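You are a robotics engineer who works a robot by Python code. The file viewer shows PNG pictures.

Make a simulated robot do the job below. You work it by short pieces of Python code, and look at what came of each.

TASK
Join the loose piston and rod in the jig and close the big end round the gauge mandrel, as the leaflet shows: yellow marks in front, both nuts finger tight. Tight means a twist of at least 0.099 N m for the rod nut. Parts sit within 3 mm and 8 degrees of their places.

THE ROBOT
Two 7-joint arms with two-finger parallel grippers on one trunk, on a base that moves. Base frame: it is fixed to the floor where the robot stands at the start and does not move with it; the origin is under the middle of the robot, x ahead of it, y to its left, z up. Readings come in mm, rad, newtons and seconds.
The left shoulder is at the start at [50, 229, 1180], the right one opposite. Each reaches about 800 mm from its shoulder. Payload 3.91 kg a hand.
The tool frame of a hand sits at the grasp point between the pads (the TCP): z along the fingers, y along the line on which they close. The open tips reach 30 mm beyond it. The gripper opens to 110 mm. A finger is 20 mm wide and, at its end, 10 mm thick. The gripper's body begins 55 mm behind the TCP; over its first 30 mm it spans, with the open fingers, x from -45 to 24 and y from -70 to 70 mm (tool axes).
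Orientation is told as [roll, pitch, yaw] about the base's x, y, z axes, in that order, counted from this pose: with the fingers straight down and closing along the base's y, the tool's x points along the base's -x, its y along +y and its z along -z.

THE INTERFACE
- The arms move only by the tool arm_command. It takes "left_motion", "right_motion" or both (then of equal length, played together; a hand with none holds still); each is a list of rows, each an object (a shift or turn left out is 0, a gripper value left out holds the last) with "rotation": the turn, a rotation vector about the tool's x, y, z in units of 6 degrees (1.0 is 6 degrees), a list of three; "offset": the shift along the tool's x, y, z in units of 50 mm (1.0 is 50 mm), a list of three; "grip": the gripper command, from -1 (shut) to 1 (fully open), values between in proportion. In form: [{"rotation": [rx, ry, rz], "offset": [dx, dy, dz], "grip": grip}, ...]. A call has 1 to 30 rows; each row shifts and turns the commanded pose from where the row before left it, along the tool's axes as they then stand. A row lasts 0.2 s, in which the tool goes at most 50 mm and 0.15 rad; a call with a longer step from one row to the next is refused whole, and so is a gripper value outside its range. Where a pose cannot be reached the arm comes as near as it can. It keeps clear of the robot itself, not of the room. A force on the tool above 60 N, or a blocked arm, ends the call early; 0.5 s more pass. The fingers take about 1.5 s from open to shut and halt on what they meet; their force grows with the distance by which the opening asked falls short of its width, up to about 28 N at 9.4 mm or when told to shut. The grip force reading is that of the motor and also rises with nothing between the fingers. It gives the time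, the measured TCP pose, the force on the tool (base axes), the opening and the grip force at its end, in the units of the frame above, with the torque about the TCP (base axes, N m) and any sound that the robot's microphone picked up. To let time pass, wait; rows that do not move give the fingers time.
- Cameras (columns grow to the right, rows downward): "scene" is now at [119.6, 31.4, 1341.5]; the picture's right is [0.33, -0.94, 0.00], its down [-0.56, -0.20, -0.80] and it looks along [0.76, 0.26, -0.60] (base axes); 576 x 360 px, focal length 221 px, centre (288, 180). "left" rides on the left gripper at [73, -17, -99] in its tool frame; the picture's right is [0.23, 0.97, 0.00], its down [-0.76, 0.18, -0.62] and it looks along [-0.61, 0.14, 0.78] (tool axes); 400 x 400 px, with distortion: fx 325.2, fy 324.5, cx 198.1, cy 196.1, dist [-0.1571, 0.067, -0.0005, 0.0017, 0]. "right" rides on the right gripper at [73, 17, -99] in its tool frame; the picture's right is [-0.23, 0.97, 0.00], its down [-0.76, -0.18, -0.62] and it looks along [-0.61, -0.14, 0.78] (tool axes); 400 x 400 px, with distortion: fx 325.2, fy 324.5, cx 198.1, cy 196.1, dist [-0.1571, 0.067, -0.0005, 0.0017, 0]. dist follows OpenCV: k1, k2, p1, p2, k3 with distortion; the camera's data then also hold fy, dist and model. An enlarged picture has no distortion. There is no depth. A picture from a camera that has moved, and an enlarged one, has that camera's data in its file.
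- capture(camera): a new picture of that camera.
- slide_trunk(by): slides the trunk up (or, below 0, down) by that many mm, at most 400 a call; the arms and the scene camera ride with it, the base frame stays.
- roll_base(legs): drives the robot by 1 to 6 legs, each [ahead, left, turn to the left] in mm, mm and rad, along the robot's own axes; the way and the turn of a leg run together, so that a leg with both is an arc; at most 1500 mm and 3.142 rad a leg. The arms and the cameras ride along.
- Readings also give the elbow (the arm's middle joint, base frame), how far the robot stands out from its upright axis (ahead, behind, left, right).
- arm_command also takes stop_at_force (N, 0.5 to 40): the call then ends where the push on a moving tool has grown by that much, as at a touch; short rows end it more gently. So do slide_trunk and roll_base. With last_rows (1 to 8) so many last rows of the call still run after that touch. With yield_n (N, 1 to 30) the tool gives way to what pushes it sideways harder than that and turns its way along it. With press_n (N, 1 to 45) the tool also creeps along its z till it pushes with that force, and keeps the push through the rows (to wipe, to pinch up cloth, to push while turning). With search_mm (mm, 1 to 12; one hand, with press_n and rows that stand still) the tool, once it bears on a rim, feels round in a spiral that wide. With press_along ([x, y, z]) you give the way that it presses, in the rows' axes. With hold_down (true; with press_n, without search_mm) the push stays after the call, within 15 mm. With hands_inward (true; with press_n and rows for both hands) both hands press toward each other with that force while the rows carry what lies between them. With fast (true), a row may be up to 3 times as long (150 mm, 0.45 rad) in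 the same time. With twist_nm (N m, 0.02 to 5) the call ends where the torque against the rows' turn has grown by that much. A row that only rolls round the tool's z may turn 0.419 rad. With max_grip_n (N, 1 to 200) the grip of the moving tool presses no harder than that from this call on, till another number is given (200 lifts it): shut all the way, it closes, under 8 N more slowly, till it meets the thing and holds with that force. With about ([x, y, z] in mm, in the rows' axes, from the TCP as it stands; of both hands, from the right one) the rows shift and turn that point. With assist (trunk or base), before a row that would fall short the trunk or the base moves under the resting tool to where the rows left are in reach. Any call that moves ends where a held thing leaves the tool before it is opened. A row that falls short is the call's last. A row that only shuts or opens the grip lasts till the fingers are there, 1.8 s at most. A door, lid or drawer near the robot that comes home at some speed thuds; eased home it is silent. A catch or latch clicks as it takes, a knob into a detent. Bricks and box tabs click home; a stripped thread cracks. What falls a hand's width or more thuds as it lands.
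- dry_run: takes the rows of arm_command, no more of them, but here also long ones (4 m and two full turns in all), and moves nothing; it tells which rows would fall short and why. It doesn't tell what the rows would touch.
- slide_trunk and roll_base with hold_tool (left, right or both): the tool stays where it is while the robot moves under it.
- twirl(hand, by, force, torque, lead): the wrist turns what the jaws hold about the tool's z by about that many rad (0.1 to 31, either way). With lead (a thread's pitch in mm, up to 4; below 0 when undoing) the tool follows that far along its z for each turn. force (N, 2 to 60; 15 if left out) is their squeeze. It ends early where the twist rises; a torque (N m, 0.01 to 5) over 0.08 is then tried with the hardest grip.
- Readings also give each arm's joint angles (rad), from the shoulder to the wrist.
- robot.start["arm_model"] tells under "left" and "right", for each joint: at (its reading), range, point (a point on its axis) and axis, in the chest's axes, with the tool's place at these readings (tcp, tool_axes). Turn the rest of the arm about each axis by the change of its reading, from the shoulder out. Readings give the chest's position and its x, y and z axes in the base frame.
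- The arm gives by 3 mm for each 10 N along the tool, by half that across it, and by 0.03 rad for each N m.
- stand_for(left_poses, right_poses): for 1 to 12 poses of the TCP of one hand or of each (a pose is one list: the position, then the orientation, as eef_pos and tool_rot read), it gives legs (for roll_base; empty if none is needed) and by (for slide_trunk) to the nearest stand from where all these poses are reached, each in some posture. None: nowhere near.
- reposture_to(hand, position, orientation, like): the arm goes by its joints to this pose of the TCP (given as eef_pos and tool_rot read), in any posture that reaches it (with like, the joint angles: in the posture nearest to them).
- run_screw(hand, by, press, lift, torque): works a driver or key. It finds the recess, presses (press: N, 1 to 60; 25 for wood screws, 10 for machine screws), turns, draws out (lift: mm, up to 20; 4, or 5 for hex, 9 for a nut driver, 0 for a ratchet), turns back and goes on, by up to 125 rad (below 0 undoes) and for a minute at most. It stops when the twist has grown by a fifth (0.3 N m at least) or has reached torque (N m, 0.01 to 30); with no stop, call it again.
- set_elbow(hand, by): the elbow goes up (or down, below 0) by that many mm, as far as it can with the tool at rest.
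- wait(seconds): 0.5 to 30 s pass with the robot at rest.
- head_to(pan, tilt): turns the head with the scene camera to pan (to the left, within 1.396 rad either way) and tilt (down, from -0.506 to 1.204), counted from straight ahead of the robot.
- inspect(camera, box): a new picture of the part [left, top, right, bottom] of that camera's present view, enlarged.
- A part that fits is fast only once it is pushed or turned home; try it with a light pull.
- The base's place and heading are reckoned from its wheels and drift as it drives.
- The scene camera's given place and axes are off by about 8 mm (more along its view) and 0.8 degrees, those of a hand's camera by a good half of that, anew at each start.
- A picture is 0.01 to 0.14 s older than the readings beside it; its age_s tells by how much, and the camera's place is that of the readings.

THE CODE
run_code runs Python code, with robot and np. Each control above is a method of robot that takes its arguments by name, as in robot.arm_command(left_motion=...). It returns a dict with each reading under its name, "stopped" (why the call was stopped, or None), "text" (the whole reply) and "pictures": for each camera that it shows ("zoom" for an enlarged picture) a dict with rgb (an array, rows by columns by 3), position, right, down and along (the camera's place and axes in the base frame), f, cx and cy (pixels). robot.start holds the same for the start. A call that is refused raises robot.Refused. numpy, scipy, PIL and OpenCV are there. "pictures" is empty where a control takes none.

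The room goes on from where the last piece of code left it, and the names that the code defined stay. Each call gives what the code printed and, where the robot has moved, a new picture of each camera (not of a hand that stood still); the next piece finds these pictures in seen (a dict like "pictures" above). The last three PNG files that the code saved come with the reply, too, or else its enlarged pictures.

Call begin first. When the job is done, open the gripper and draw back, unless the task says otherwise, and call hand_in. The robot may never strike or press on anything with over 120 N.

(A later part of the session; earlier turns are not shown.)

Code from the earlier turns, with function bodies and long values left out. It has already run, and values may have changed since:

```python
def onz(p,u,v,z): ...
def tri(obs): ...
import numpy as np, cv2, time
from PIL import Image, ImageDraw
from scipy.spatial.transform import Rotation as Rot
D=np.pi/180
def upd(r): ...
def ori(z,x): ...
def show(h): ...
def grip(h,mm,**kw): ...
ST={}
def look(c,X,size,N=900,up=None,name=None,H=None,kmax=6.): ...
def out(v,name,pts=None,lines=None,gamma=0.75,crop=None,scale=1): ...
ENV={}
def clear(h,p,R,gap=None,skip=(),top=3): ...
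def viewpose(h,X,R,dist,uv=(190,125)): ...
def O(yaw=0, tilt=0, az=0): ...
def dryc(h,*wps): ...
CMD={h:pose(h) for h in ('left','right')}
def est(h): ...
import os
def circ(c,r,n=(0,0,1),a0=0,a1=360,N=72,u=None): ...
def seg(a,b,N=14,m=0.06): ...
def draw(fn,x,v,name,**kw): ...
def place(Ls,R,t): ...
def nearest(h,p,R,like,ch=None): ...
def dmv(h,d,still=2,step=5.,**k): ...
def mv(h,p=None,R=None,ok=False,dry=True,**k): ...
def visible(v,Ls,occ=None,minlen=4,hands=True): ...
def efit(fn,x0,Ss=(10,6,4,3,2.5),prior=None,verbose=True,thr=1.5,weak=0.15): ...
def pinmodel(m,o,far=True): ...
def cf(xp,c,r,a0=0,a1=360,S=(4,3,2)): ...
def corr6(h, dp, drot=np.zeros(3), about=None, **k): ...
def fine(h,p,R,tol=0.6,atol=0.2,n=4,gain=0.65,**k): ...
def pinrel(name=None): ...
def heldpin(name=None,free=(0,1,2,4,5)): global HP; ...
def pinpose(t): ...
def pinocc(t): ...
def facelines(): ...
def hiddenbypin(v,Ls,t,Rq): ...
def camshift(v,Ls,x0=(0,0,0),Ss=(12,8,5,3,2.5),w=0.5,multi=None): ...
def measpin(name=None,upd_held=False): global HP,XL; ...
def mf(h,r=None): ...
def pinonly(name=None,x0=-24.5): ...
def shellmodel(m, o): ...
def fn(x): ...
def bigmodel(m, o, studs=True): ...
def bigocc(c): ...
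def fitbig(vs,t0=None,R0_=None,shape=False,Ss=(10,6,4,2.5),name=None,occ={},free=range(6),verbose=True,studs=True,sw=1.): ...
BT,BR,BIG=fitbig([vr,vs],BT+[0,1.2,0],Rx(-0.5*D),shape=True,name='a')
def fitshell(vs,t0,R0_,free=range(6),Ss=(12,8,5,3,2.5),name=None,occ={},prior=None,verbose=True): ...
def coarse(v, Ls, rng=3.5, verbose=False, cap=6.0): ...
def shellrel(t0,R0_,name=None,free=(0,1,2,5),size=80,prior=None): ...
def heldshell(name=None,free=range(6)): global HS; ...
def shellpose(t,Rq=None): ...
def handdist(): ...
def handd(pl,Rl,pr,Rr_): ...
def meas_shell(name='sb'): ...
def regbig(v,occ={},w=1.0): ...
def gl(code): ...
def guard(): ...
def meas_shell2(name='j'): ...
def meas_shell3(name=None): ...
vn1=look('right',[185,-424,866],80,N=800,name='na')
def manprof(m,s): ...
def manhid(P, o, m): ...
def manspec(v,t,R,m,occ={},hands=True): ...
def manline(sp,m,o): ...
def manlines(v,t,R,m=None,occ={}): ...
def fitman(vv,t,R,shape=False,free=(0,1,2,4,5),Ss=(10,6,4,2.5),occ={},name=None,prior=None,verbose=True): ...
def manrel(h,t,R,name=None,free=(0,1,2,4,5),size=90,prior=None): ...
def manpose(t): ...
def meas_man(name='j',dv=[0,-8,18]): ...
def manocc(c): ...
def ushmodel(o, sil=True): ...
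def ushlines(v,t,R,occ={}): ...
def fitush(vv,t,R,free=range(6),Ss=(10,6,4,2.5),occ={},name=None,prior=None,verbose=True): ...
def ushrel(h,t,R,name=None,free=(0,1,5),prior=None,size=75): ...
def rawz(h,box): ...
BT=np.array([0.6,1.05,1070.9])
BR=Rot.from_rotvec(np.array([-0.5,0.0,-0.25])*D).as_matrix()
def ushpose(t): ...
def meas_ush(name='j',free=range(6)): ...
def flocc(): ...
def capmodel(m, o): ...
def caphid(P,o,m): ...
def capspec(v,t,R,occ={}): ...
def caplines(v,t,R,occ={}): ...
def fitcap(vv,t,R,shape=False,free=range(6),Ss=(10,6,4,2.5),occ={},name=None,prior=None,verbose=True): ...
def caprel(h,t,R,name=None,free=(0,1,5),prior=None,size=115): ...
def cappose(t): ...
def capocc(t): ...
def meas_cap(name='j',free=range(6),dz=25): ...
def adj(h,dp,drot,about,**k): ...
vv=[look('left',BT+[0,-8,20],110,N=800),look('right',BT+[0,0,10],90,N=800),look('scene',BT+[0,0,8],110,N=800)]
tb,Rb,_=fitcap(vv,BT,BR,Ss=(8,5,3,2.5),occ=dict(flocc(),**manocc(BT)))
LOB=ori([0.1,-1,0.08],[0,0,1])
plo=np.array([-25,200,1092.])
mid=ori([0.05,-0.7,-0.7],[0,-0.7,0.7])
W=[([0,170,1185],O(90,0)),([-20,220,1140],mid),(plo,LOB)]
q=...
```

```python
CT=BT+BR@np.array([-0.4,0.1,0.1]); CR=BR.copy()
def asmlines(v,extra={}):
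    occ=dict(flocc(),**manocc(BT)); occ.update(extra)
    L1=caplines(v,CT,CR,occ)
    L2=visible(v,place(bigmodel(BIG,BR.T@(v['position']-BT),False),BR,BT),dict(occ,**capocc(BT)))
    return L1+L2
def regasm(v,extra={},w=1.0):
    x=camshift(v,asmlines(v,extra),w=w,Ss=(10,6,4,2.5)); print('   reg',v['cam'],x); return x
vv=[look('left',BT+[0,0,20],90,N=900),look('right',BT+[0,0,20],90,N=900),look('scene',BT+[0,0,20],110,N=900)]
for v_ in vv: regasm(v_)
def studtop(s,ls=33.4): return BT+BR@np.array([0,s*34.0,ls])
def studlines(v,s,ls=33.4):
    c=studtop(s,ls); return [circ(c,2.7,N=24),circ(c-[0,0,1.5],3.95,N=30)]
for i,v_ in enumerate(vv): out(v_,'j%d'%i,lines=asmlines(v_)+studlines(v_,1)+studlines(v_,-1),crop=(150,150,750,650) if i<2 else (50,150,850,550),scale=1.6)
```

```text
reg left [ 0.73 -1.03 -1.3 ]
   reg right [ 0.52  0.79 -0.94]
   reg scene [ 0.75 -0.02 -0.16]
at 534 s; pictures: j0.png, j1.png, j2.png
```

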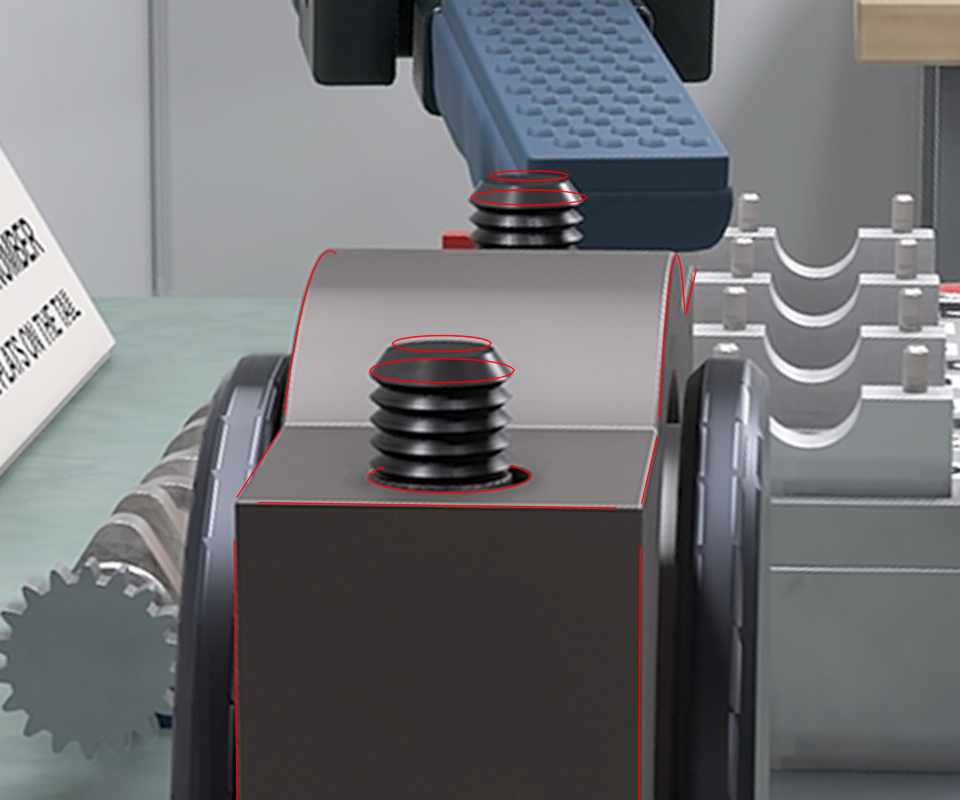

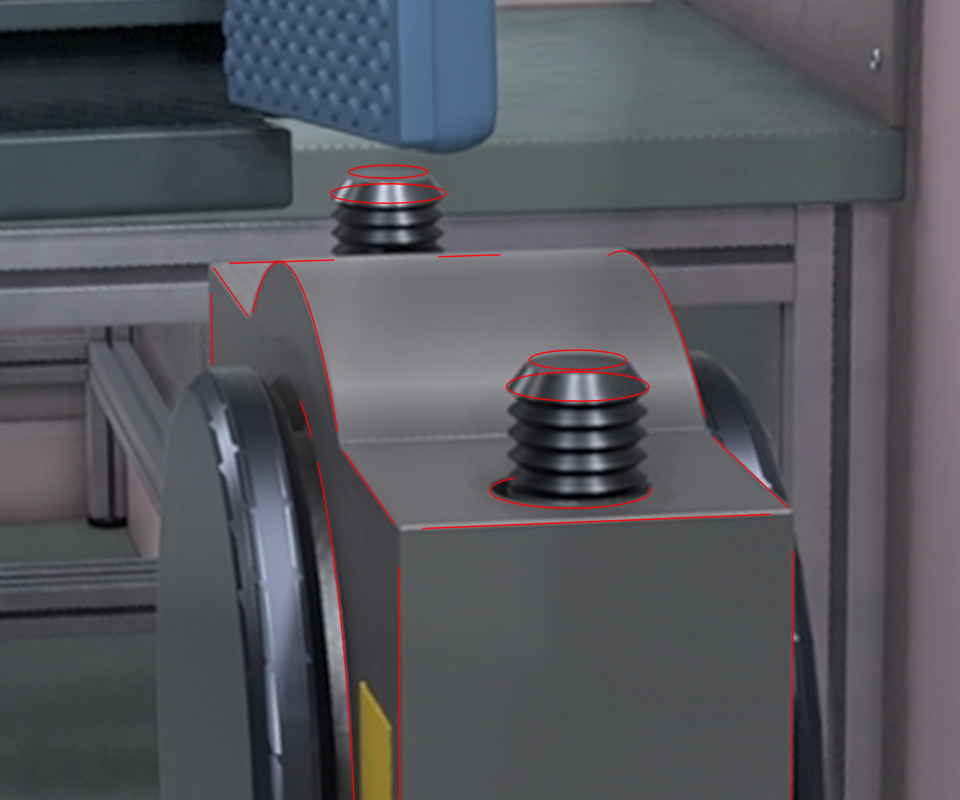

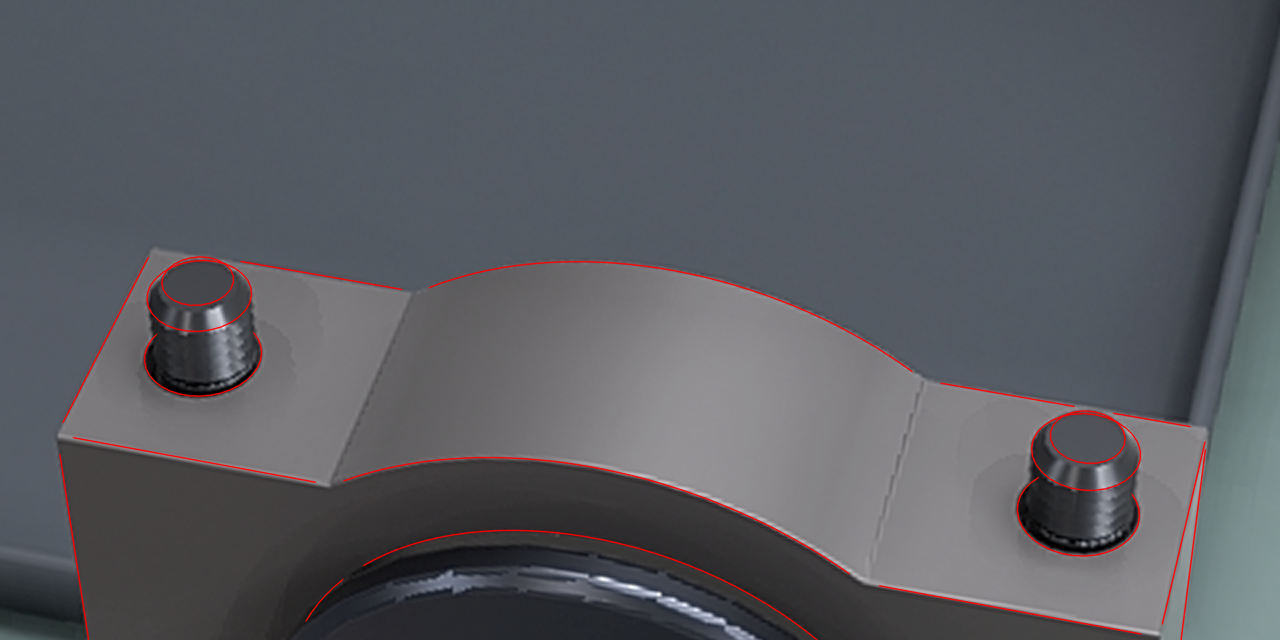

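```python
mv('right',[0,-230,1150],ori([-0.1,0.7,-0.7],[-1,0,0]),check=15)
mv('right',[80,-330,1080],O(20,0),check=15)
NC=np.array([185,-424,864.])
pv=viewpose('right',NC,O(0,25,0),185); print(pv,O(0,25,0)[:,2],clear('right',pv,O(0,25,0)))
pv=viewpose('right',NC,O(0,-25,0),185); print(pv,O(0,-25,0)[:,2],clear('right',pv,O(0,-25,0)))
mv('right',[175,-424,940],O(0,0),check=15)
vn2=look('right',NC,75,N=900,name='nb')
```

```text
right p [  -1.  -230.9 1150.1] err [-1.  -0.9  0.1] rerr [ 0.19 -0.28 -0.33] F [ 0.2 -0.4  0.2] M [-0.03 -0.02  0.  ] gap 80.0 q [ 1.59  1.27 -1.23  2.12  2.34 -1.31  0.86] elb [-182. -574. 1190.]
right p [  78.5 -331.1 1080.5] err [-1.5 -1.1  0.5] rerr [ 0.47 -0.62 -0.13] F [-0.5 -0.5 -0.3] M [-0.03  0.01  0.  ] gap 80.0 q [ 1.68  1.07 -1.42  1.92  1.71 -1.78  0.53] elb [-127. -545. 1202.]
[ 151.63 -418.16  922.25] [ 0.42  0.   -0.91] [(23.3, 'f-', 'nuts'), (28.3, 'f+', 'nuts'), (32.4, 'f+', 'holder')]
[ 208.17 -418.16  927.01] [-0.42  0.   -0.91] [(-4.0, 'wrist', 'leaf11'), (-3.7, 'wrist', 'leaf12'), (-3.4, 'wrist', 'leaf13')]
right p [ 174.3 -420.8  941.4] err [-0.7  3.2  1.4] rerr [ 0.17 -0.52  0.11] F [ 0.7 -0.3 -0.2] M [ 0.02  0.   -0.01] gap 80.0 q [ 1.43  1.   -1.52  1.43  1.5  -1.48  0.44] elb [-106. -532. 1159.]
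at 540 s; pictures: scene, right, nb.png
```

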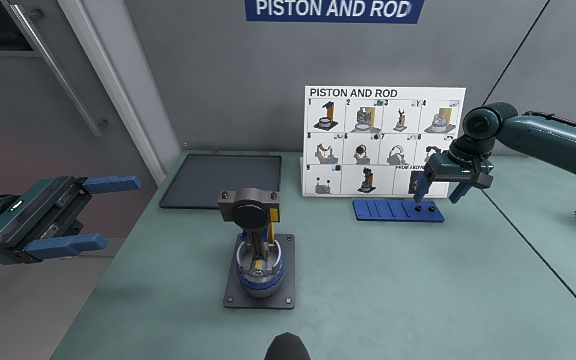

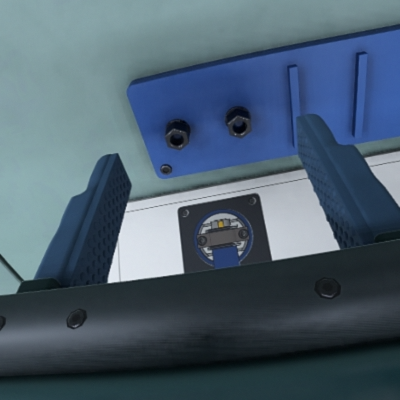

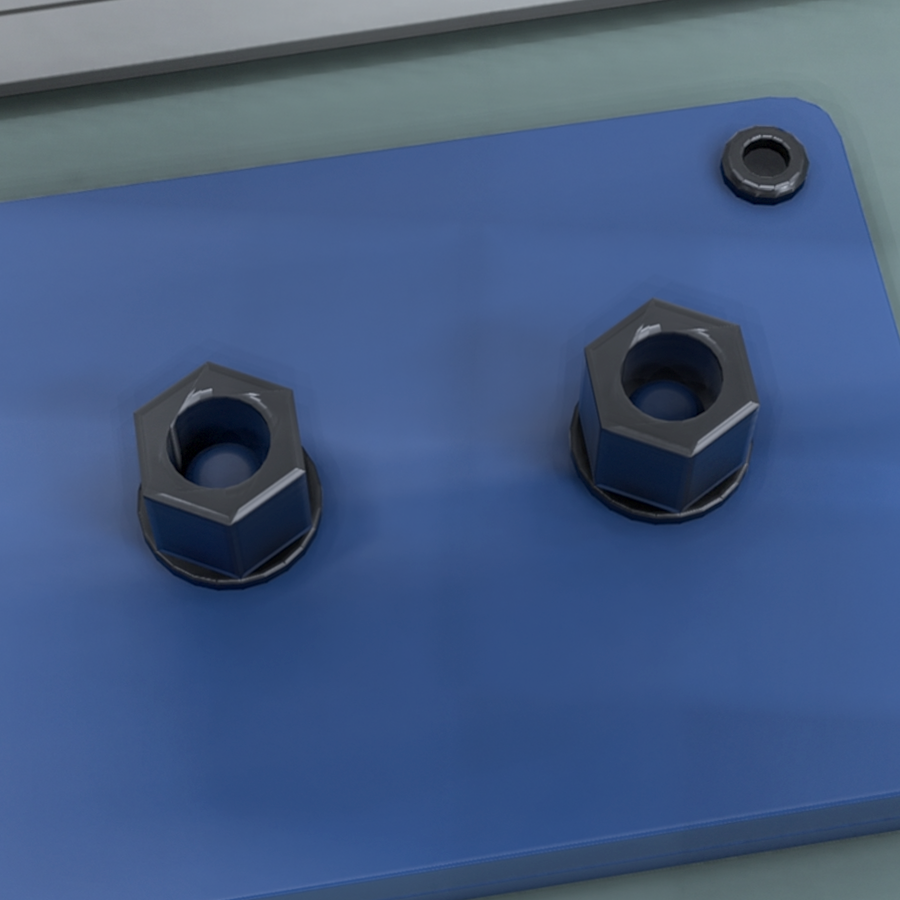

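```python
mv('right',[148,-418,928],O(0,25,0),check=15)
vn3=look('right',NC,75,N=900,name='nc')
NUT=np.array([13.0,13.0,7.7,1.5,4.1])  # across flats, height, flange r, flange t, hole r
def nutmodel(m,o):
    # origin at the bottom's centre, corners along x
    a,h,rf,tf,rh=m; rc=a/np.sqrt(3); C=[np.array([rc*np.cos(k*np.pi/3),rc*np.sin(k*np.pi/3),0]) for k in range(6)]; E=[]; Z=np.array([0,0,1.])
    front=[ (o-(C[k]+C[(k+1)%6])/2)@(C[k]+C[(k+1)%6])>0 for k in range(6)]; top=o[2]>h+15
    for k in range(6):
        if top and not front[k]: E.append(seg(C[k]+Z*h,C[(k+1)%6]+Z*h,8,.12))
        if top and front[k]: E.append(seg(C[k]+Z*(h-0.3),C[(k+1)%6]+Z*(h-0.3),8,.12))
        if front[k]!=front[k-1]: E.append(seg(C[k]*0.99+Z*(tf+1.5),C[k]*0.99+Z*(h-0.8),10,.02))
    az=np.arctan2(o[1],o[0]); t=az+np.radians(np.linspace(-75,75,26)); E.append(np.c_[(rf-0.15)*np.cos(t),(rf-0.15)*np.sin(t),np.full(26,0.1)])
    if o[2]>0.4*np.linalg.norm(o):
        t=np.radians(np.linspace(0,350,36)); E.append(np.c_[rh*np.cos(t),rh*np.sin(t),np.full(36,h-0.15)])
    return E
def nutspec(v,t,R,occ={}):
    o=R.T@(v['position']-t); M=[]
    for k,L in enumerate(nutmodel(NUT,o)):
        Lw=L@R.T+t
        for V in visible(v,[Lw],occ):
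            i=int(np.argmin(np.linalg.norm(Lw-V[0],axis=1))); M.append((k,np.arange(i,i+len(V))))
    return o,M
def nutlines(v,t,R,occ={}):
    o,M=nutspec(v,t,R,occ); Ls=nutmodel(NUT,o); return [Ls[k][i]@R.T+t for k,i in M]
def fitnut(vv,t,R,shape=(),free=range(6),Ss=(10,6,4,2.5),occ={},name=None,prior=None,verbose=True,**kw):
    free=list(free); nf=len(free); t=np.array(t,float); S=[nutspec(v,t,R,occ) for v in vv]; shape=list(shape)
    def P(x):
        y=np.zeros(6); y[free]=x[:nf]; m=NUT.copy(); m[shape]+=x[nf:]; return t+y[:3],Rot.from_rotvec(y[3:]/20).as_matrix()@R,m
    def fn(x):
        t_,R_,m=P(x); r=[]
        for v,(o,M) in zip(vv,S):
            Ls=nutmodel(m,o)
            if len(Ls)!=len(nutmodel(NUT,o)): Ls=nutmodel(NUT,o)
            r+=[(v,Ls[k][i]@R_.T+t_) for k,i in M]
        return r
    x=efit(fn,np.zeros(nf+len(shape)),Ss,prior=prior,verbose=verbose); t_,R_,m=P(x)
    if name:
        for i,v in enumerate(vv): draw(fn,x,v,name+str(i),**kw)
    if verbose: print('   nut at',t_,'rot',Rot.from_matrix(R_).as_rotvec()/D,m if shape else '')
    return t_,R_,m
n1=tri([(vn1,238,464),(vn2,219,441)]) if False else None
a=onz(vn2,219,441,871.3); b=onz(vn2,671,376,871.3); print(a,b, onz(vn1,238,464,871.3),onz(vn1,568,306,871.3))
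N1=a-[0,0,13]; N2=b-[0,0,13]
for v_,n in((vn2,'a'),(vn3,'b')): out(v_,'o'+n,lines=nutlines(v_,N1,np.eye(3))+nutlines(v_,N2,np.eye(3)))
```

```text
right p [ 148.  -416.9  928. ] err [0.  1.1 0. ] rerr [-0.05 -0.5   0.02] F [0.2 0.2 0.5] M [-0.01 -0.02 -0.02] gap 80.0 q [ 1.29  1.28 -1.52  1.89  1.13 -1.05  0.73] elb [-189. -576. 1153.]
[ 185.04 -405.32  871.3 ] [ 185.01 -442.22  871.3 ] [ 183.75 -405.6   871.3 ] [ 183.71 -442.43  871.3 ]
at 542 s; pictures: scene, right, nc.png, oa.png, ob.png
```

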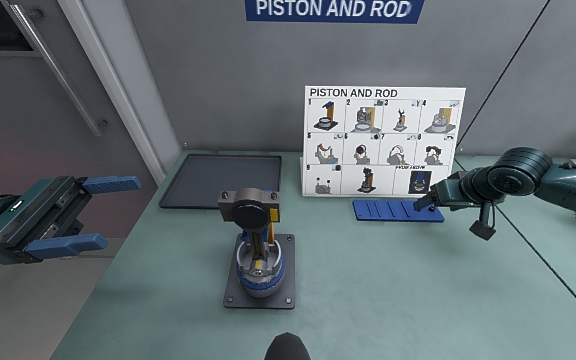

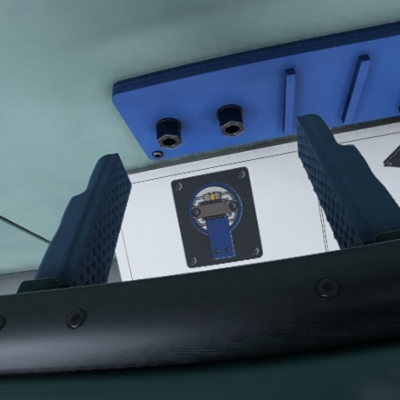

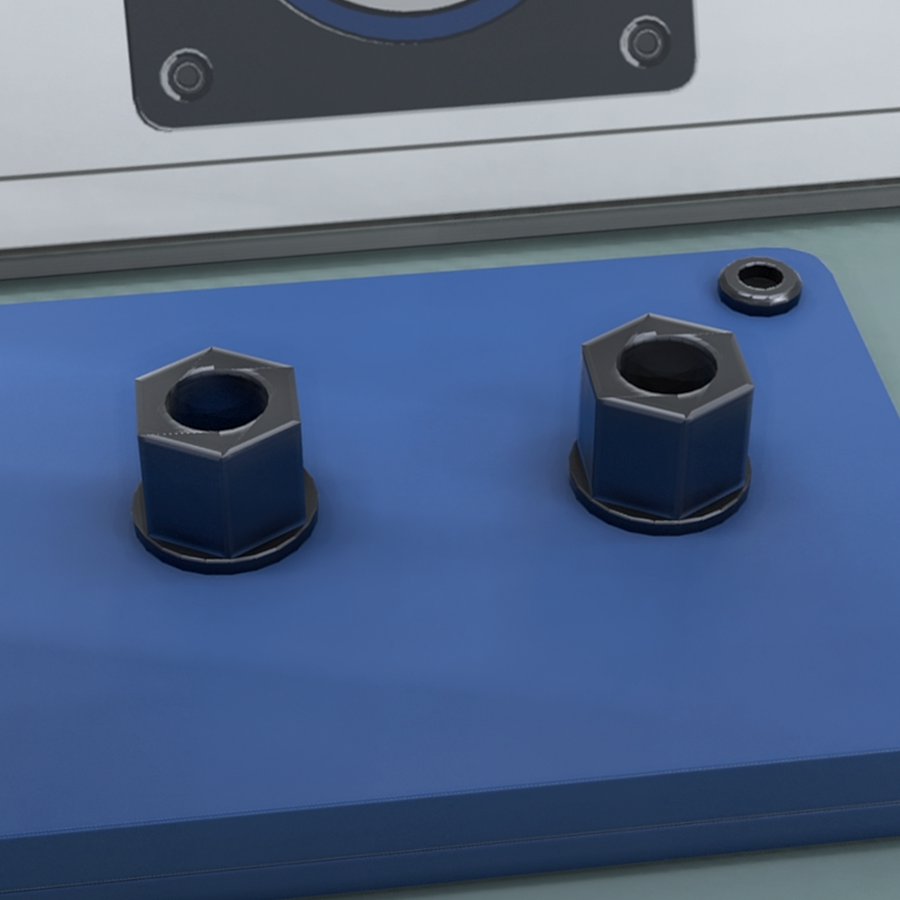

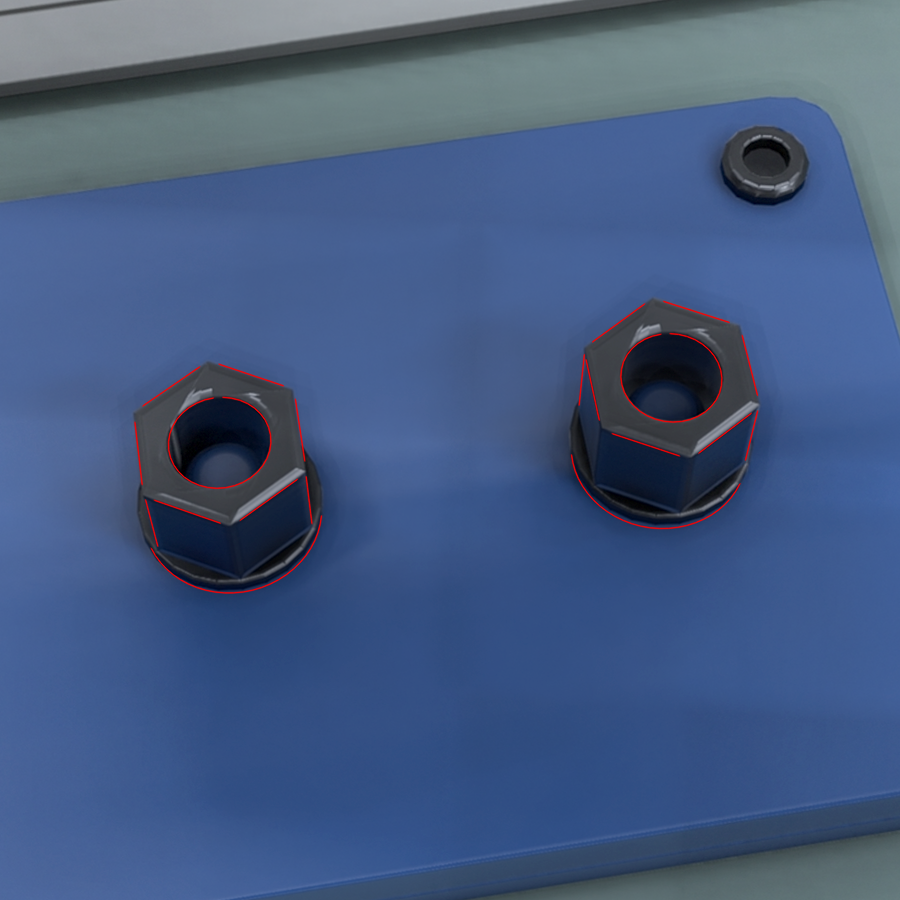

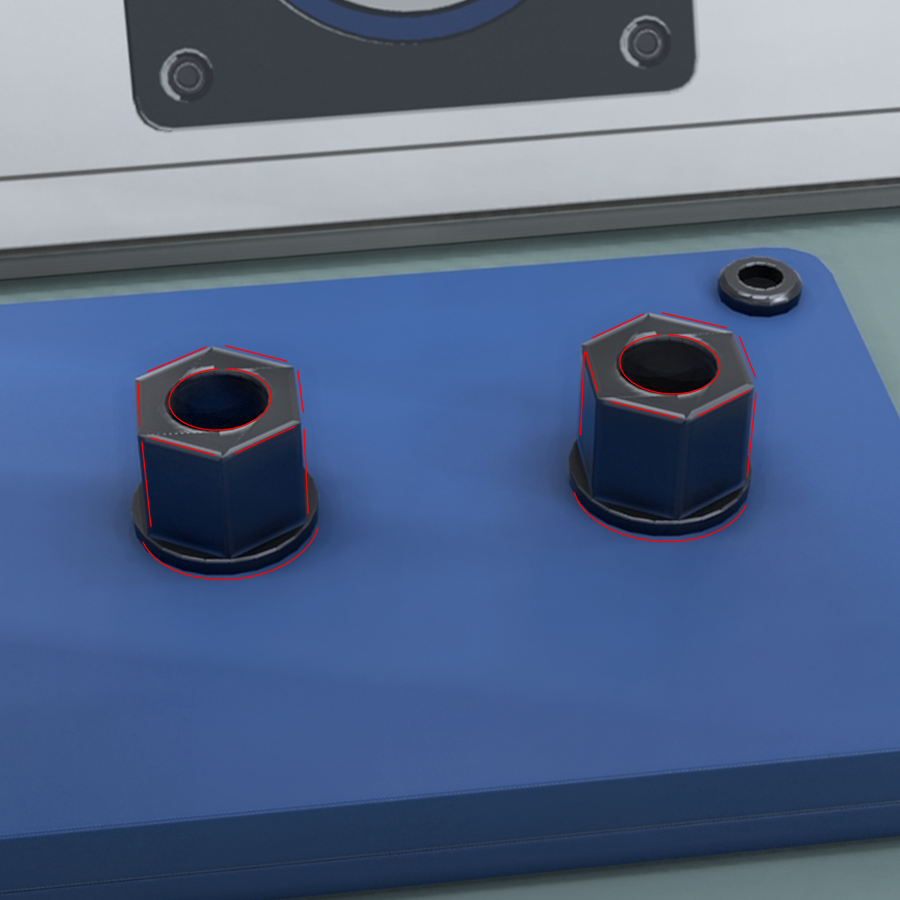

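```python
NUT=np.array([13.0,12.2,7.65,1.4,4.1])
N1+=[0,0,0.7]; N2+=[0,0,0.7]
for N_ in (N1,N2):
    t_,R_,m_=fitnut([vn2,vn3],N_,np.eye(3),free=(0,1,2,5),shape=(0,1,2,4),Ss=(6,4,2.5))
    for v_ in (vn1,vn2,vn3):
        d=coarse(v_,nutlines(v_,N_,np.eye(3)),rng=2)
        fitnut([v_],N_+d,np.eye(3),free=(0,1,5),shape=(1,),Ss=(5,3,2.5))
```

```text
fit n 256 of 260 median px 0.56 inl 0.65
   nut at [ 185.16 -405.17  858.78] rot [ 0.    0.   -0.62] [12.89 12.36  7.79  1.4   4.13]
   fit n 130 of 130 median px 0.37 inl 0.86
   nut at [ 183.78 -405.54  858.51] rot [0.   0.   0.63] [13.   12.64  7.65  1.4   4.1 ]
   fit n 130 of 130 median px 0.44 inl 0.85
   nut at [ 184.91 -405.25  859.  ] rot [0.   0.   0.52] [13.   12.63  7.65  1.4   4.1 ]
   fit n 127 of 130 median px 0.43 inl 0.72
   nut at [ 184.85 -405.06  858.9 ] rot [0.   0.   0.07] [13.   12.44  7.65  1.4   4.1 ]
   fit n 255 of 260 median px 0.55 inl 0.66
   nut at [ 185.24 -442.17  858.7 ] rot [0.   0.   0.91] [12.87 12.31  7.73  1.4   4.04]
   fit n 130 of 130 median px 0.41 inl 0.8
   nut at [ 183.83 -442.52  858.57] rot [0.   0.   1.33] [13.   12.57  7.65  1.4   4.1 ]
   fit n 129 of 130 median px 0.42 inl 0.75
   nut at [ 184.94 -442.19  859.06] rot [0.   0.   1.24] [13.   12.59  7.65  1.4   4.1 ]
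   fit n 130 of 130 median px 0.42 inl 0.63
   nut at [ 184.82 -441.96  859.  ] rot [ 0.    0.   -0.24] [13.   12.28  7.65  1.4   4.1 ]
at 542 s; pictures: none, as the robot has not moved
```

```python
NUT=np.array([12.95,12.4,7.7,1.4,4.1])
N1=np.array([184.9,-405.25,858.8]); N2=np.array([184.9,-442.2,858.8])
ENV.pop('nuts',None)
def nutrel(h,t,R,name=None,free=(0,1,5),prior=None,size=40):
    v=look(h,t+R[:,2]*7,size,N=600)
    d=coarse(v,nutlines(v,t,R),rng=2.5)
    if 2 not in free: d=d-v['along']*d[2]/v['along'][2]
    t,R,_=fitnut([v],t+d,R,free=free,Ss=(6,4,2.5),name=name,prior=prior); p,Rt=v['avg']
    print('   tool at',p,'nut in tool',Rt.T@(t-p),'rot',Rot.from_matrix(Rt.T@R@O(0,0)).as_rotvec()/D); return t,R,(Rt.T@(t-p),Rt.T@R)
def approach_nut(N_):
    pg=N_+[0,0,37.3]
    grip('right',26)
    mv('right',pg+[0,0,22],O(0,0),check=6)
    fine('right',pg+[0,0,22],O(0,0))
    mv('right',CMD['right'][0]+[0,0,-22],None,step=5,stop_at_force=3)
    return nutrel('right',N_,np.eye(3),'n')
tn,Rn,HN=approach_nut(N1)
```

```text
right gap 25.4 gf 0.0 F [ 0.3 -0.5 -0.3]
right p [ 183.  -405.4  919.7] err [-1.9 -0.2  1.6] rerr [ 0.23 -0.34 -0.12] F [ 0.3 -0.1  0.1] M [0.   0.   0.03] gap 25.4 q [ 1.43  0.94 -1.58  1.38  1.52 -1.43  0.46] elb [ -90. -519. 1151.]
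right fine 4 at [ 184.94 -405.09  918.71] err [0.04 0.16 0.61] rerr [ 0.05 -0.11 -0.1 ] F [0.  0.1 0. ] q [ 1.43  0.94 -1.58  1.38  1.51 -1.44  0.46]
right p [ 184.9 -405.6  895.7] err [-0.  -0.5 -1. ] rerr [ 0.07 -0.01  0.04] F [0.  0.2 0. ] M [-0.02 -0.   -0.03] gap 25.4 q [ 1.39  0.92 -1.58  1.36  1.5  -1.39  0.45] elb [ -90. -515. 1141.]
   fit n 130 of 130 median px 0.33 inl 0.85
   nut at [ 184.01 -404.91  858.8 ] rot [0.   0.   1.21] 
   tool at [ 184.28 -406.53  895.86] nut in tool [ 0.35  1.59 37.06] rot [ 0.05  0.11 -1.27]
at 549 s; pictures: scene, right, n0.png
```

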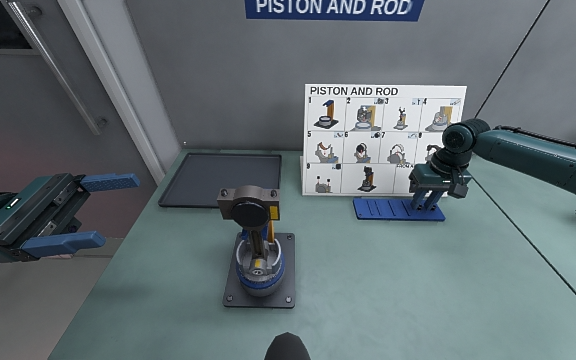

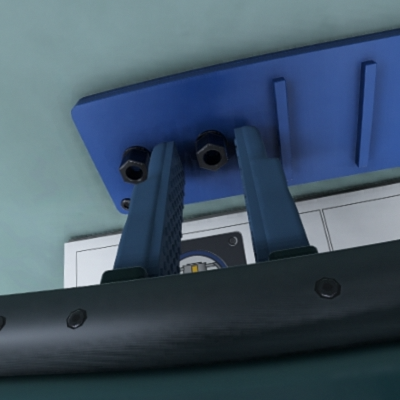

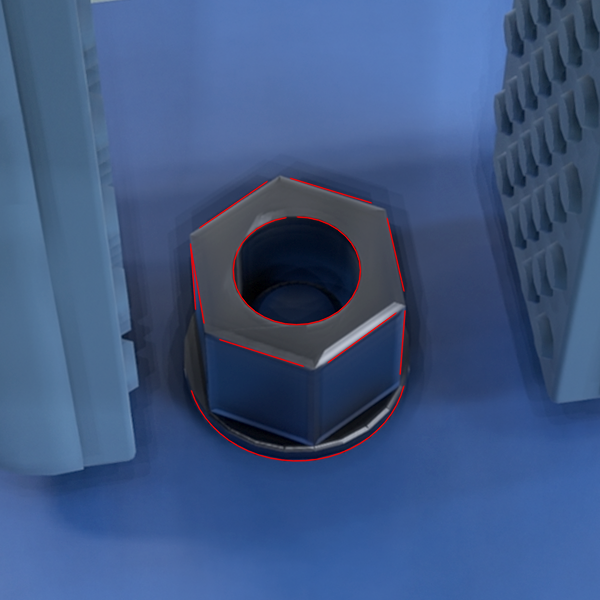

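```python
def centre_nut(tn,Rn,HN,zt=37.2,tol=(0.35,0.45,0.6),n=7):
    for k in range(n):
        e=HN[0]-[0,-0.15,zt]
        if np.all(abs(e)<tol): print('   centred',e); break
        dmv('right',CMD['right'][1]@(0.4*e),step=1,stop_at_force=3)
        tn,Rn,HN=nutrel('right',tn,np.eye(3),'n')
    return tn,Rn,HN
tn,Rn,HN=centre_nut(tn,Rn,HN)
```

```text
fit n 130 of 130 median px 0.41 inl 0.74
   nut at [ 184.33 -405.63  858.8 ] rot [0.   0.   0.72] 
   tool at [ 184.17 -406.14  896.69] nut in tool [-0.07  0.48 37.89] rot [ 0.04  0.14 -0.78]
   fit n 129 of 130 median px 0.43 inl 0.8
   nut at [ 184.32 -405.63  858.8 ] rot [0.   0.   0.77] 
   tool at [ 184.19 -406.04  896.58] nut in tool [-0.04  0.38 37.78] rot [ 0.04  0.14 -0.83]
   fit n 130 of 130 median px 0.41 inl 0.77
   nut at [ 184.29 -405.67  858.8 ] rot [0.   0.   0.81] 
   tool at [ 184.17 -406.09  896.58] nut in tool [-0.03  0.4  37.78] rot [ 0.04  0.14 -0.87]
   fit n 129 of 130 median px 0.35 inl 0.86
   nut at [ 183.67 -404.85  858.8 ] rot [0.   0.   1.11] 
   tool at [ 183.93 -405.4   894.9 ] nut in tool [ 0.36  0.53 36.1 ] rot [ 0.03  0.17 -1.18]
   fit n 130 of 130 median px 0.41 inl 0.92
   nut at [ 184.68 -404.58  858.8 ] rot [0.   0.   0.98] 
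   tool at [ 185.75 -405.05  895.28] nut in tool [ 1.15  0.43 36.47] rot [ 0.06  0.13 -1.05]
   fit n 130 of 130 median px 0.43 inl 0.77
   nut at [ 184.44 -404.77  858.8 ] rot [0.   0.   0.62] 
   tool at [ 184.31 -404.07  896.68] nut in tool [-0.03 -0.77 37.88] rot [ 0.1   0.15 -0.72]
   fit n 130 of 130 median px 0.36 inl 0.86
   nut at [ 184.28 -404.67  858.8 ] rot [0.   0.   1.23] 
   tool at [ 184.56 -405.14  895.05] nut in tool [ 0.39  0.42 36.25] rot [ 0.08  0.18 -1.26]
at 554 s; pictures: scene, n0.png
```

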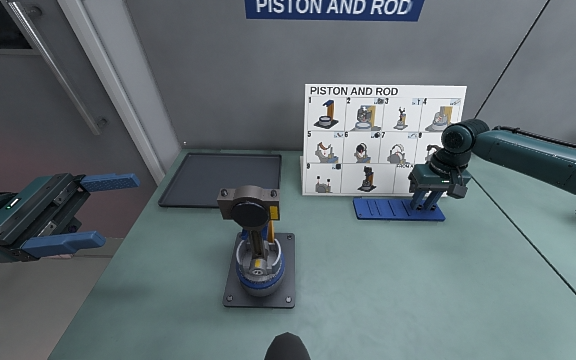

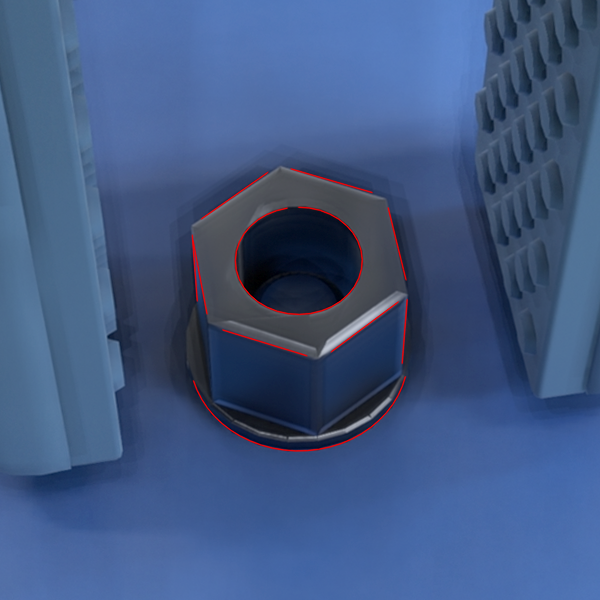

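```python
grip('right',18)
grip('right',0,max_grip_n=200)
upd(robot.wait(seconds=0.6)); show('right')
dmv('right',[0,0,12],step=2,stop_at_force=6)
upd(robot.wait(seconds=0.6)); show('right')
p,R=est('right')
tn,Rn,HN=nutrel('right',p+R@np.array([0.3,-0.15,36.3]),R@O(0,0).T,'n')
```

```text
right gap 18.3 gf 0.0 F [-0.4  0.1 -0.3]
right gap 12.3 gf 28.3 F [ 0.3  0.2 -0.1]
right p [ 184.5 -404.3  896.1] z [ 0.  0. -1.] x [-1.  0. -0.] F [0.1 0.3 0.2] M [0.   0.01 0.  ] gap 12.3 gf 27.7 q [ 1.39  0.92 -1.58  1.36  1.49 -1.39  0.46] elb [ -88. -516. 1143.]
right p [ 183.5 -404.6  908.5] z [ 0.  0. -1.] x [-1.  0. -0.] F [-0.7  0.6 -0.3] M [0.03 0.02 0.02] gap 12.3 gf 27.8 q [ 1.4   0.93 -1.57  1.38  1.5  -1.42  0.46] elb [ -90. -520. 1146.]
   fit n 81 of 84 median px 0.46 inl 0.7
   nut at [ 183.61 -405.07  871.45] rot [ 0.08 -0.17 -0.51] 
   tool at [ 183.74 -405.08  907.75] nut in tool [ 0.24 -0.04 36.3 ] rot [ 0.  -0.   0.4]
at 559 s; pictures: scene, right, n0.png
```

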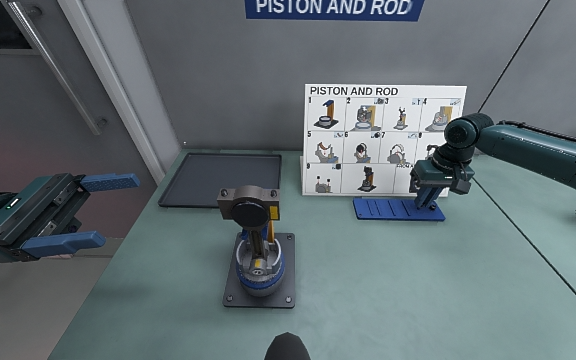

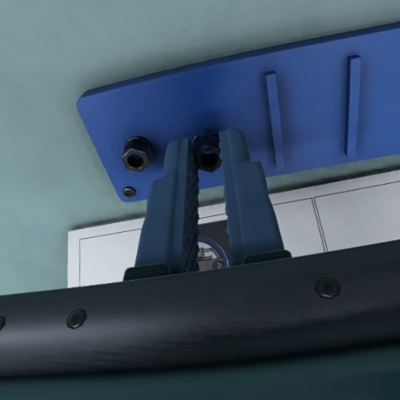

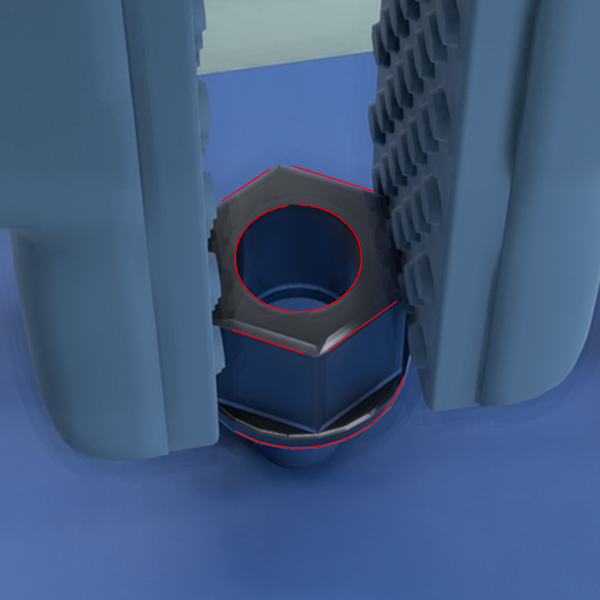

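```python
HN=(np.array([0.25,-0.05,36.4]),O(0,0).T)
def nuttool(c,yaw):
    R=BR@O(yaw,0); return c-R@HN[0],R
mv('right',[165,-395,960],O(0,0),step=20,check=6)
mv('right',[70,-280,1080],O(60,0),step=30,check=20)
mv('right',[10,-150,1180],O(120,0),step=30,check=20)
S1=studtop(-1); print(S1)
p,R=nuttool(S1+[0,0,25],150)
print(handd(*CMD['left'],p,R))
mv('right',p,R,step=25,check=12)
dryc('right',nuttool(S1+[0,0,25],235),nuttool(S1,235),nuttool(S1,130),nuttool(S1,30),nuttool(S1,-60))
print(ST["right joints allow a turn about the tool's z of"])
print([round(handd(*CMD['left'],*nuttool(studtop(1),y)),1) for y in range(-60,300,30)])
```

```text
right p [ 163.3 -394.4  959.9] err [-1.7  0.6 -0.1] rerr [-0.    0.11  0.22] F [-0.3 -0.   0.4] M [0.01 0.04 0.  ] gap 12.3 q [ 1.48  0.99 -1.54  1.52  1.52 -1.52  0.52] elb [-104. -528. 1168.]
right p [  70.4 -280.5 1080.2] err [ 0.4 -0.5  0.2] rerr [-0.14  0.21  0.21] F [-0.1  0.3  0.2] M [ 0.01  0.02 -0.01] gap 12.3 q [ 1.7   0.95 -1.43  1.96  1.74 -1.77 -0.01] elb [ -96. -524. 1209.]
right p [   9.6 -150.1 1176.8] err [-0.4 -0.1 -3.2] rerr [-0.12  0.33  0.14] F [-0.1  0.1  0.1] M [-0.01  0.07  0.  ] gap 12.3 q [ 2.    0.58 -1.42  1.94  2.05 -1.78 -0.66] elb [ -46. -433. 1296.]
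[   0.45  -32.66 1104.6 ]
171.8
right p [   0.5  -32.4 1165. ] err [ 0.3 -0.2 -1. ] rerr [ 0.   -0.17  0.13] F [-0.   0.1 -0.4] M [-0.03  0.02 -0.02] gap 12.3 q [ 1.95  0.21 -1.39  1.74  1.98 -1.76 -1.  ] elb [  -9. -323. 1295.]
every row is in reach
[4.538, -2.094]
[119.7, 112.7, 114.0, 107.7, 110.5, 123.7, 112.3, 109.4, 111.0, 118.0, 118.9, 118.3]
at 566 s; pictures: scene, right
```

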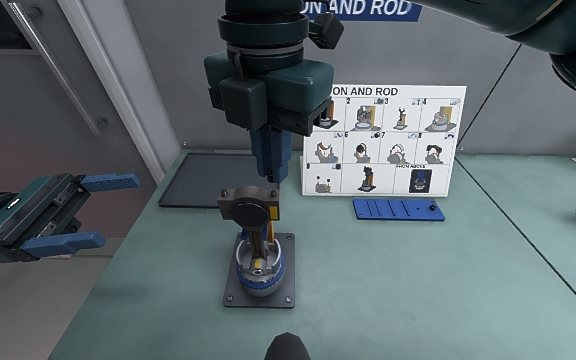

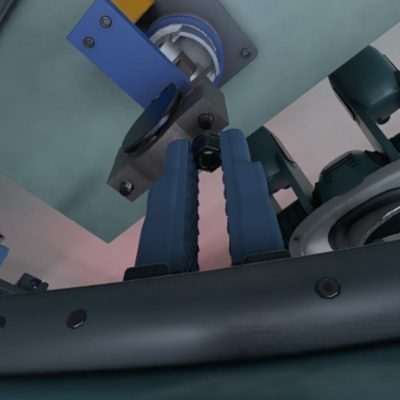

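```python
p,R=nuttool(S1+[0,0,18],245)
mv('right',p,R,astep=0.14)
fine('right',p,R)
mv('right',CMD['right'][0]+[0,0,-12],None,step=4,stop_at_force=3)
def meas_nut(S,name='j',tguess=None,free=(0,1,2),Rg=None,dz=6):
    p,R=est('right'); ta=p+R@HN[0] if tguess is None else np.array(tguess,float); Ra=R@HN[1] if Rg is None else Rg
    ex={'nut':('cyl',ta[0],ta[1],7,ta[2],ta[2]+12)}
    big=[look('right',BT+[0,0,15],120,N=800),look('left',BT+[0,0,20],90,N=800),look('scene',BT+[0,0,20],110,N=800)]
    vv=[look('right',S+[0,0,dz],40,N=500),look('left',S+[0,0,dz],40,N=500),look('scene',S+[0,0,dz],50,N=500)]
    for b_,v_ in zip(big,vv):
        p0_=b_['position'].copy(); regasm(b_,ex); v_['position']=v_['position']+(b_['position']-p0_)
    occ=dict(capocc(BT))
    for v_ in vv[1:2]:
        d=coarse(v_,nutlines(v_,ta,Ra,occ),rng=2.5); ta=ta+d
    tb,Rb,_=fitnut(vv,ta,Ra,free=free,Ss=(14,9,6,4,2.5),occ=occ)
    ims=[]
    for i,v_ in enumerate(vv):
        out(v_,'_t',lines=nutlines(v_,tb,Rb,occ)+studlines(v_,1 if S[1]>0 else -1)[:1]); ims.append(np.array(Image.open('_t.png')))
    os.remove('_t.png')
    if name: Image.fromarray(np.hstack(ims)).save(name+'.png')
    print('   pred',p+R@HN[0]-S,'nut rel',BR.T@(tb-S),'axis',(BR.T@Rb[:,2]).round(3),'in tool',R.T@(tb-p)); return tb,Rb,vv
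import os
tb,Rb,vv=meas_nut(S1)
```

```text
right p [  -1.5  -33.4 1157.6] err [-1.9 -0.8 -1.4] rerr [-0.12  0.04  0.54] F [-0.2 -0.2 -0.1] M [-0.02  0.01 -0.02] gap 12.3 q [ 1.86  0.2  -1.32  1.76  1.92 -1.82 -2.63] elb [   3. -322. 1272.]
right fine 4 at [   1.31  -33.02 1159.34] err [ 0.92 -0.44  0.34] rerr [-0.02  0.05 -0.09] F [ 0.6 -0.6 -0.6] q [ 1.87  0.19 -1.33  1.74  1.92 -1.81 -2.63]
right p [   0.7  -32.1 1147.8] err [-0.6  1.   0.5] rerr [-0.13  0.06  0.05] F [-0.   0.2 -0.3] M [ 0.02  0.01 -0.05] gap 12.3 q [ 1.85  0.2  -1.34  1.76  1.9  -1.8  -2.63] elb [   4. -321. 1269.]
   reg right [ 0.63 -0.32 -0.13]
   reg left [ 0.84 -1.11 -1.2 ]
   reg scene [ 0.54 -0.    0.03]
   fit n 160 of 177 median px 0.45 inl 0.72
   nut at [   2.    -33.34 1110.79] rot [  -0.46   -0.54 -115.34] 
   pred [ 0.92 -0.47  6.29] nut rel [ 1.55 -0.74  6.19] axis [0. 0. 1.] in tool [ 0.32  0.62 36.5 ]
at 573 s; pictures: scene, right, j.png
```

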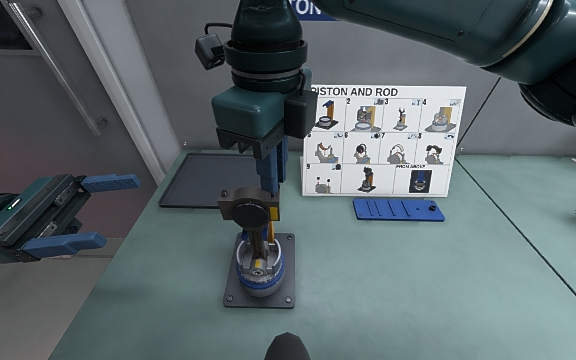

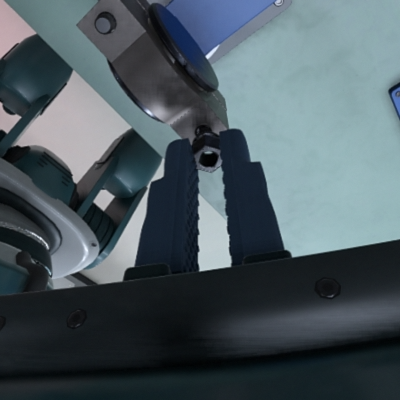

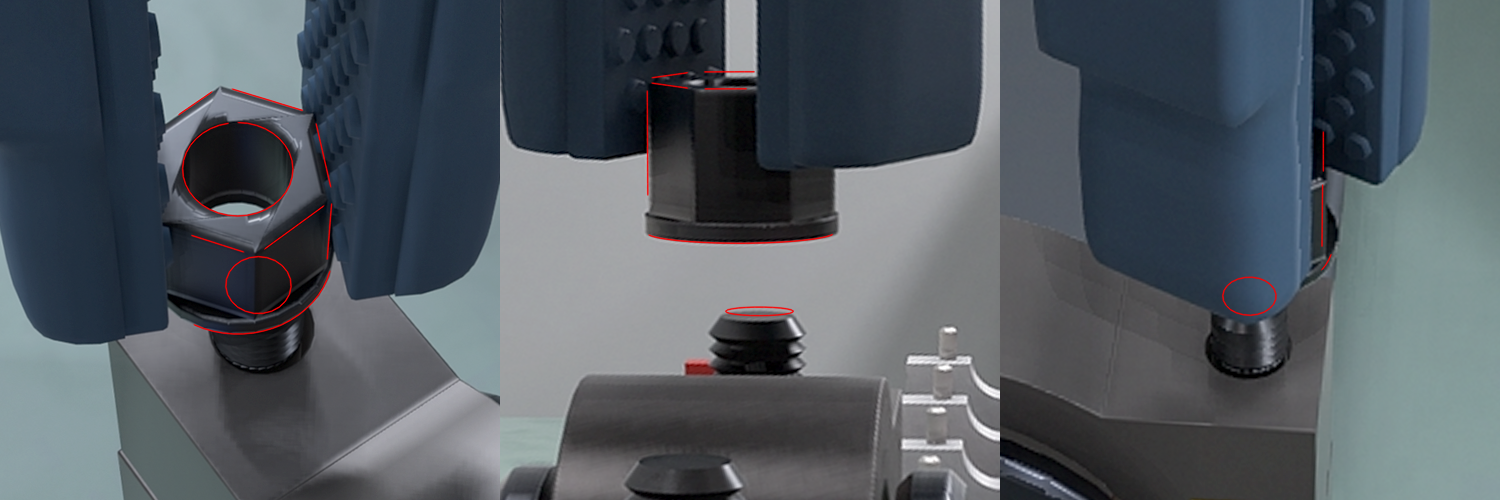

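```python
def servo_nut(S,tb,zt=2.2,tol=0.5,n=6):
    for k in range(n):
        e=BR.T@(tb-S)-[0,0,zt]
        if np.hypot(e[0],e[1])<tol and abs(e[2])<1.2: print('centred'); break
        g=np.array([0.45,0.45,0.9 if abs(e[2])>2 else 0.4])
        dmv('right',-g*e,step=1.5,stop_at_force=3)
        tb,Rb,vv=meas_nut(S)
    return tb
tb=servo_nut(S1,tb); show('right')
```

```text
reg right [-0.07  0.2   0.16]
   reg left [ 0.83 -1.12 -1.18]
   reg scene [0.54 0.04 0.09]
   fit n 136 of 145 median px 0.5 inl 0.69
   nut at [   0.02  -32.51 1107.  ] rot [  -0.43   -0.52 -115.36] 
   pred [-0.32 -0.03  2.37] nut rel [-0.44  0.12  2.41] axis [0. 0. 1.] in tool [ 0.36 -0.23 36.37]
centred
right p [   0.5  -32.1 1144.4] z [-0.   -0.01 -1.  ] x [ 0.43  0.9  -0.01] F [-0.6  0.5 -0.5] M [ 0.    0.01 -0.01] gap 12.3 gf 28.5 q [ 1.84  0.2  -1.35  1.78  1.9  -1.79 -2.62] elb [   5. -324. 1268.]
at 574 s; pictures: scene, right, j.png
```

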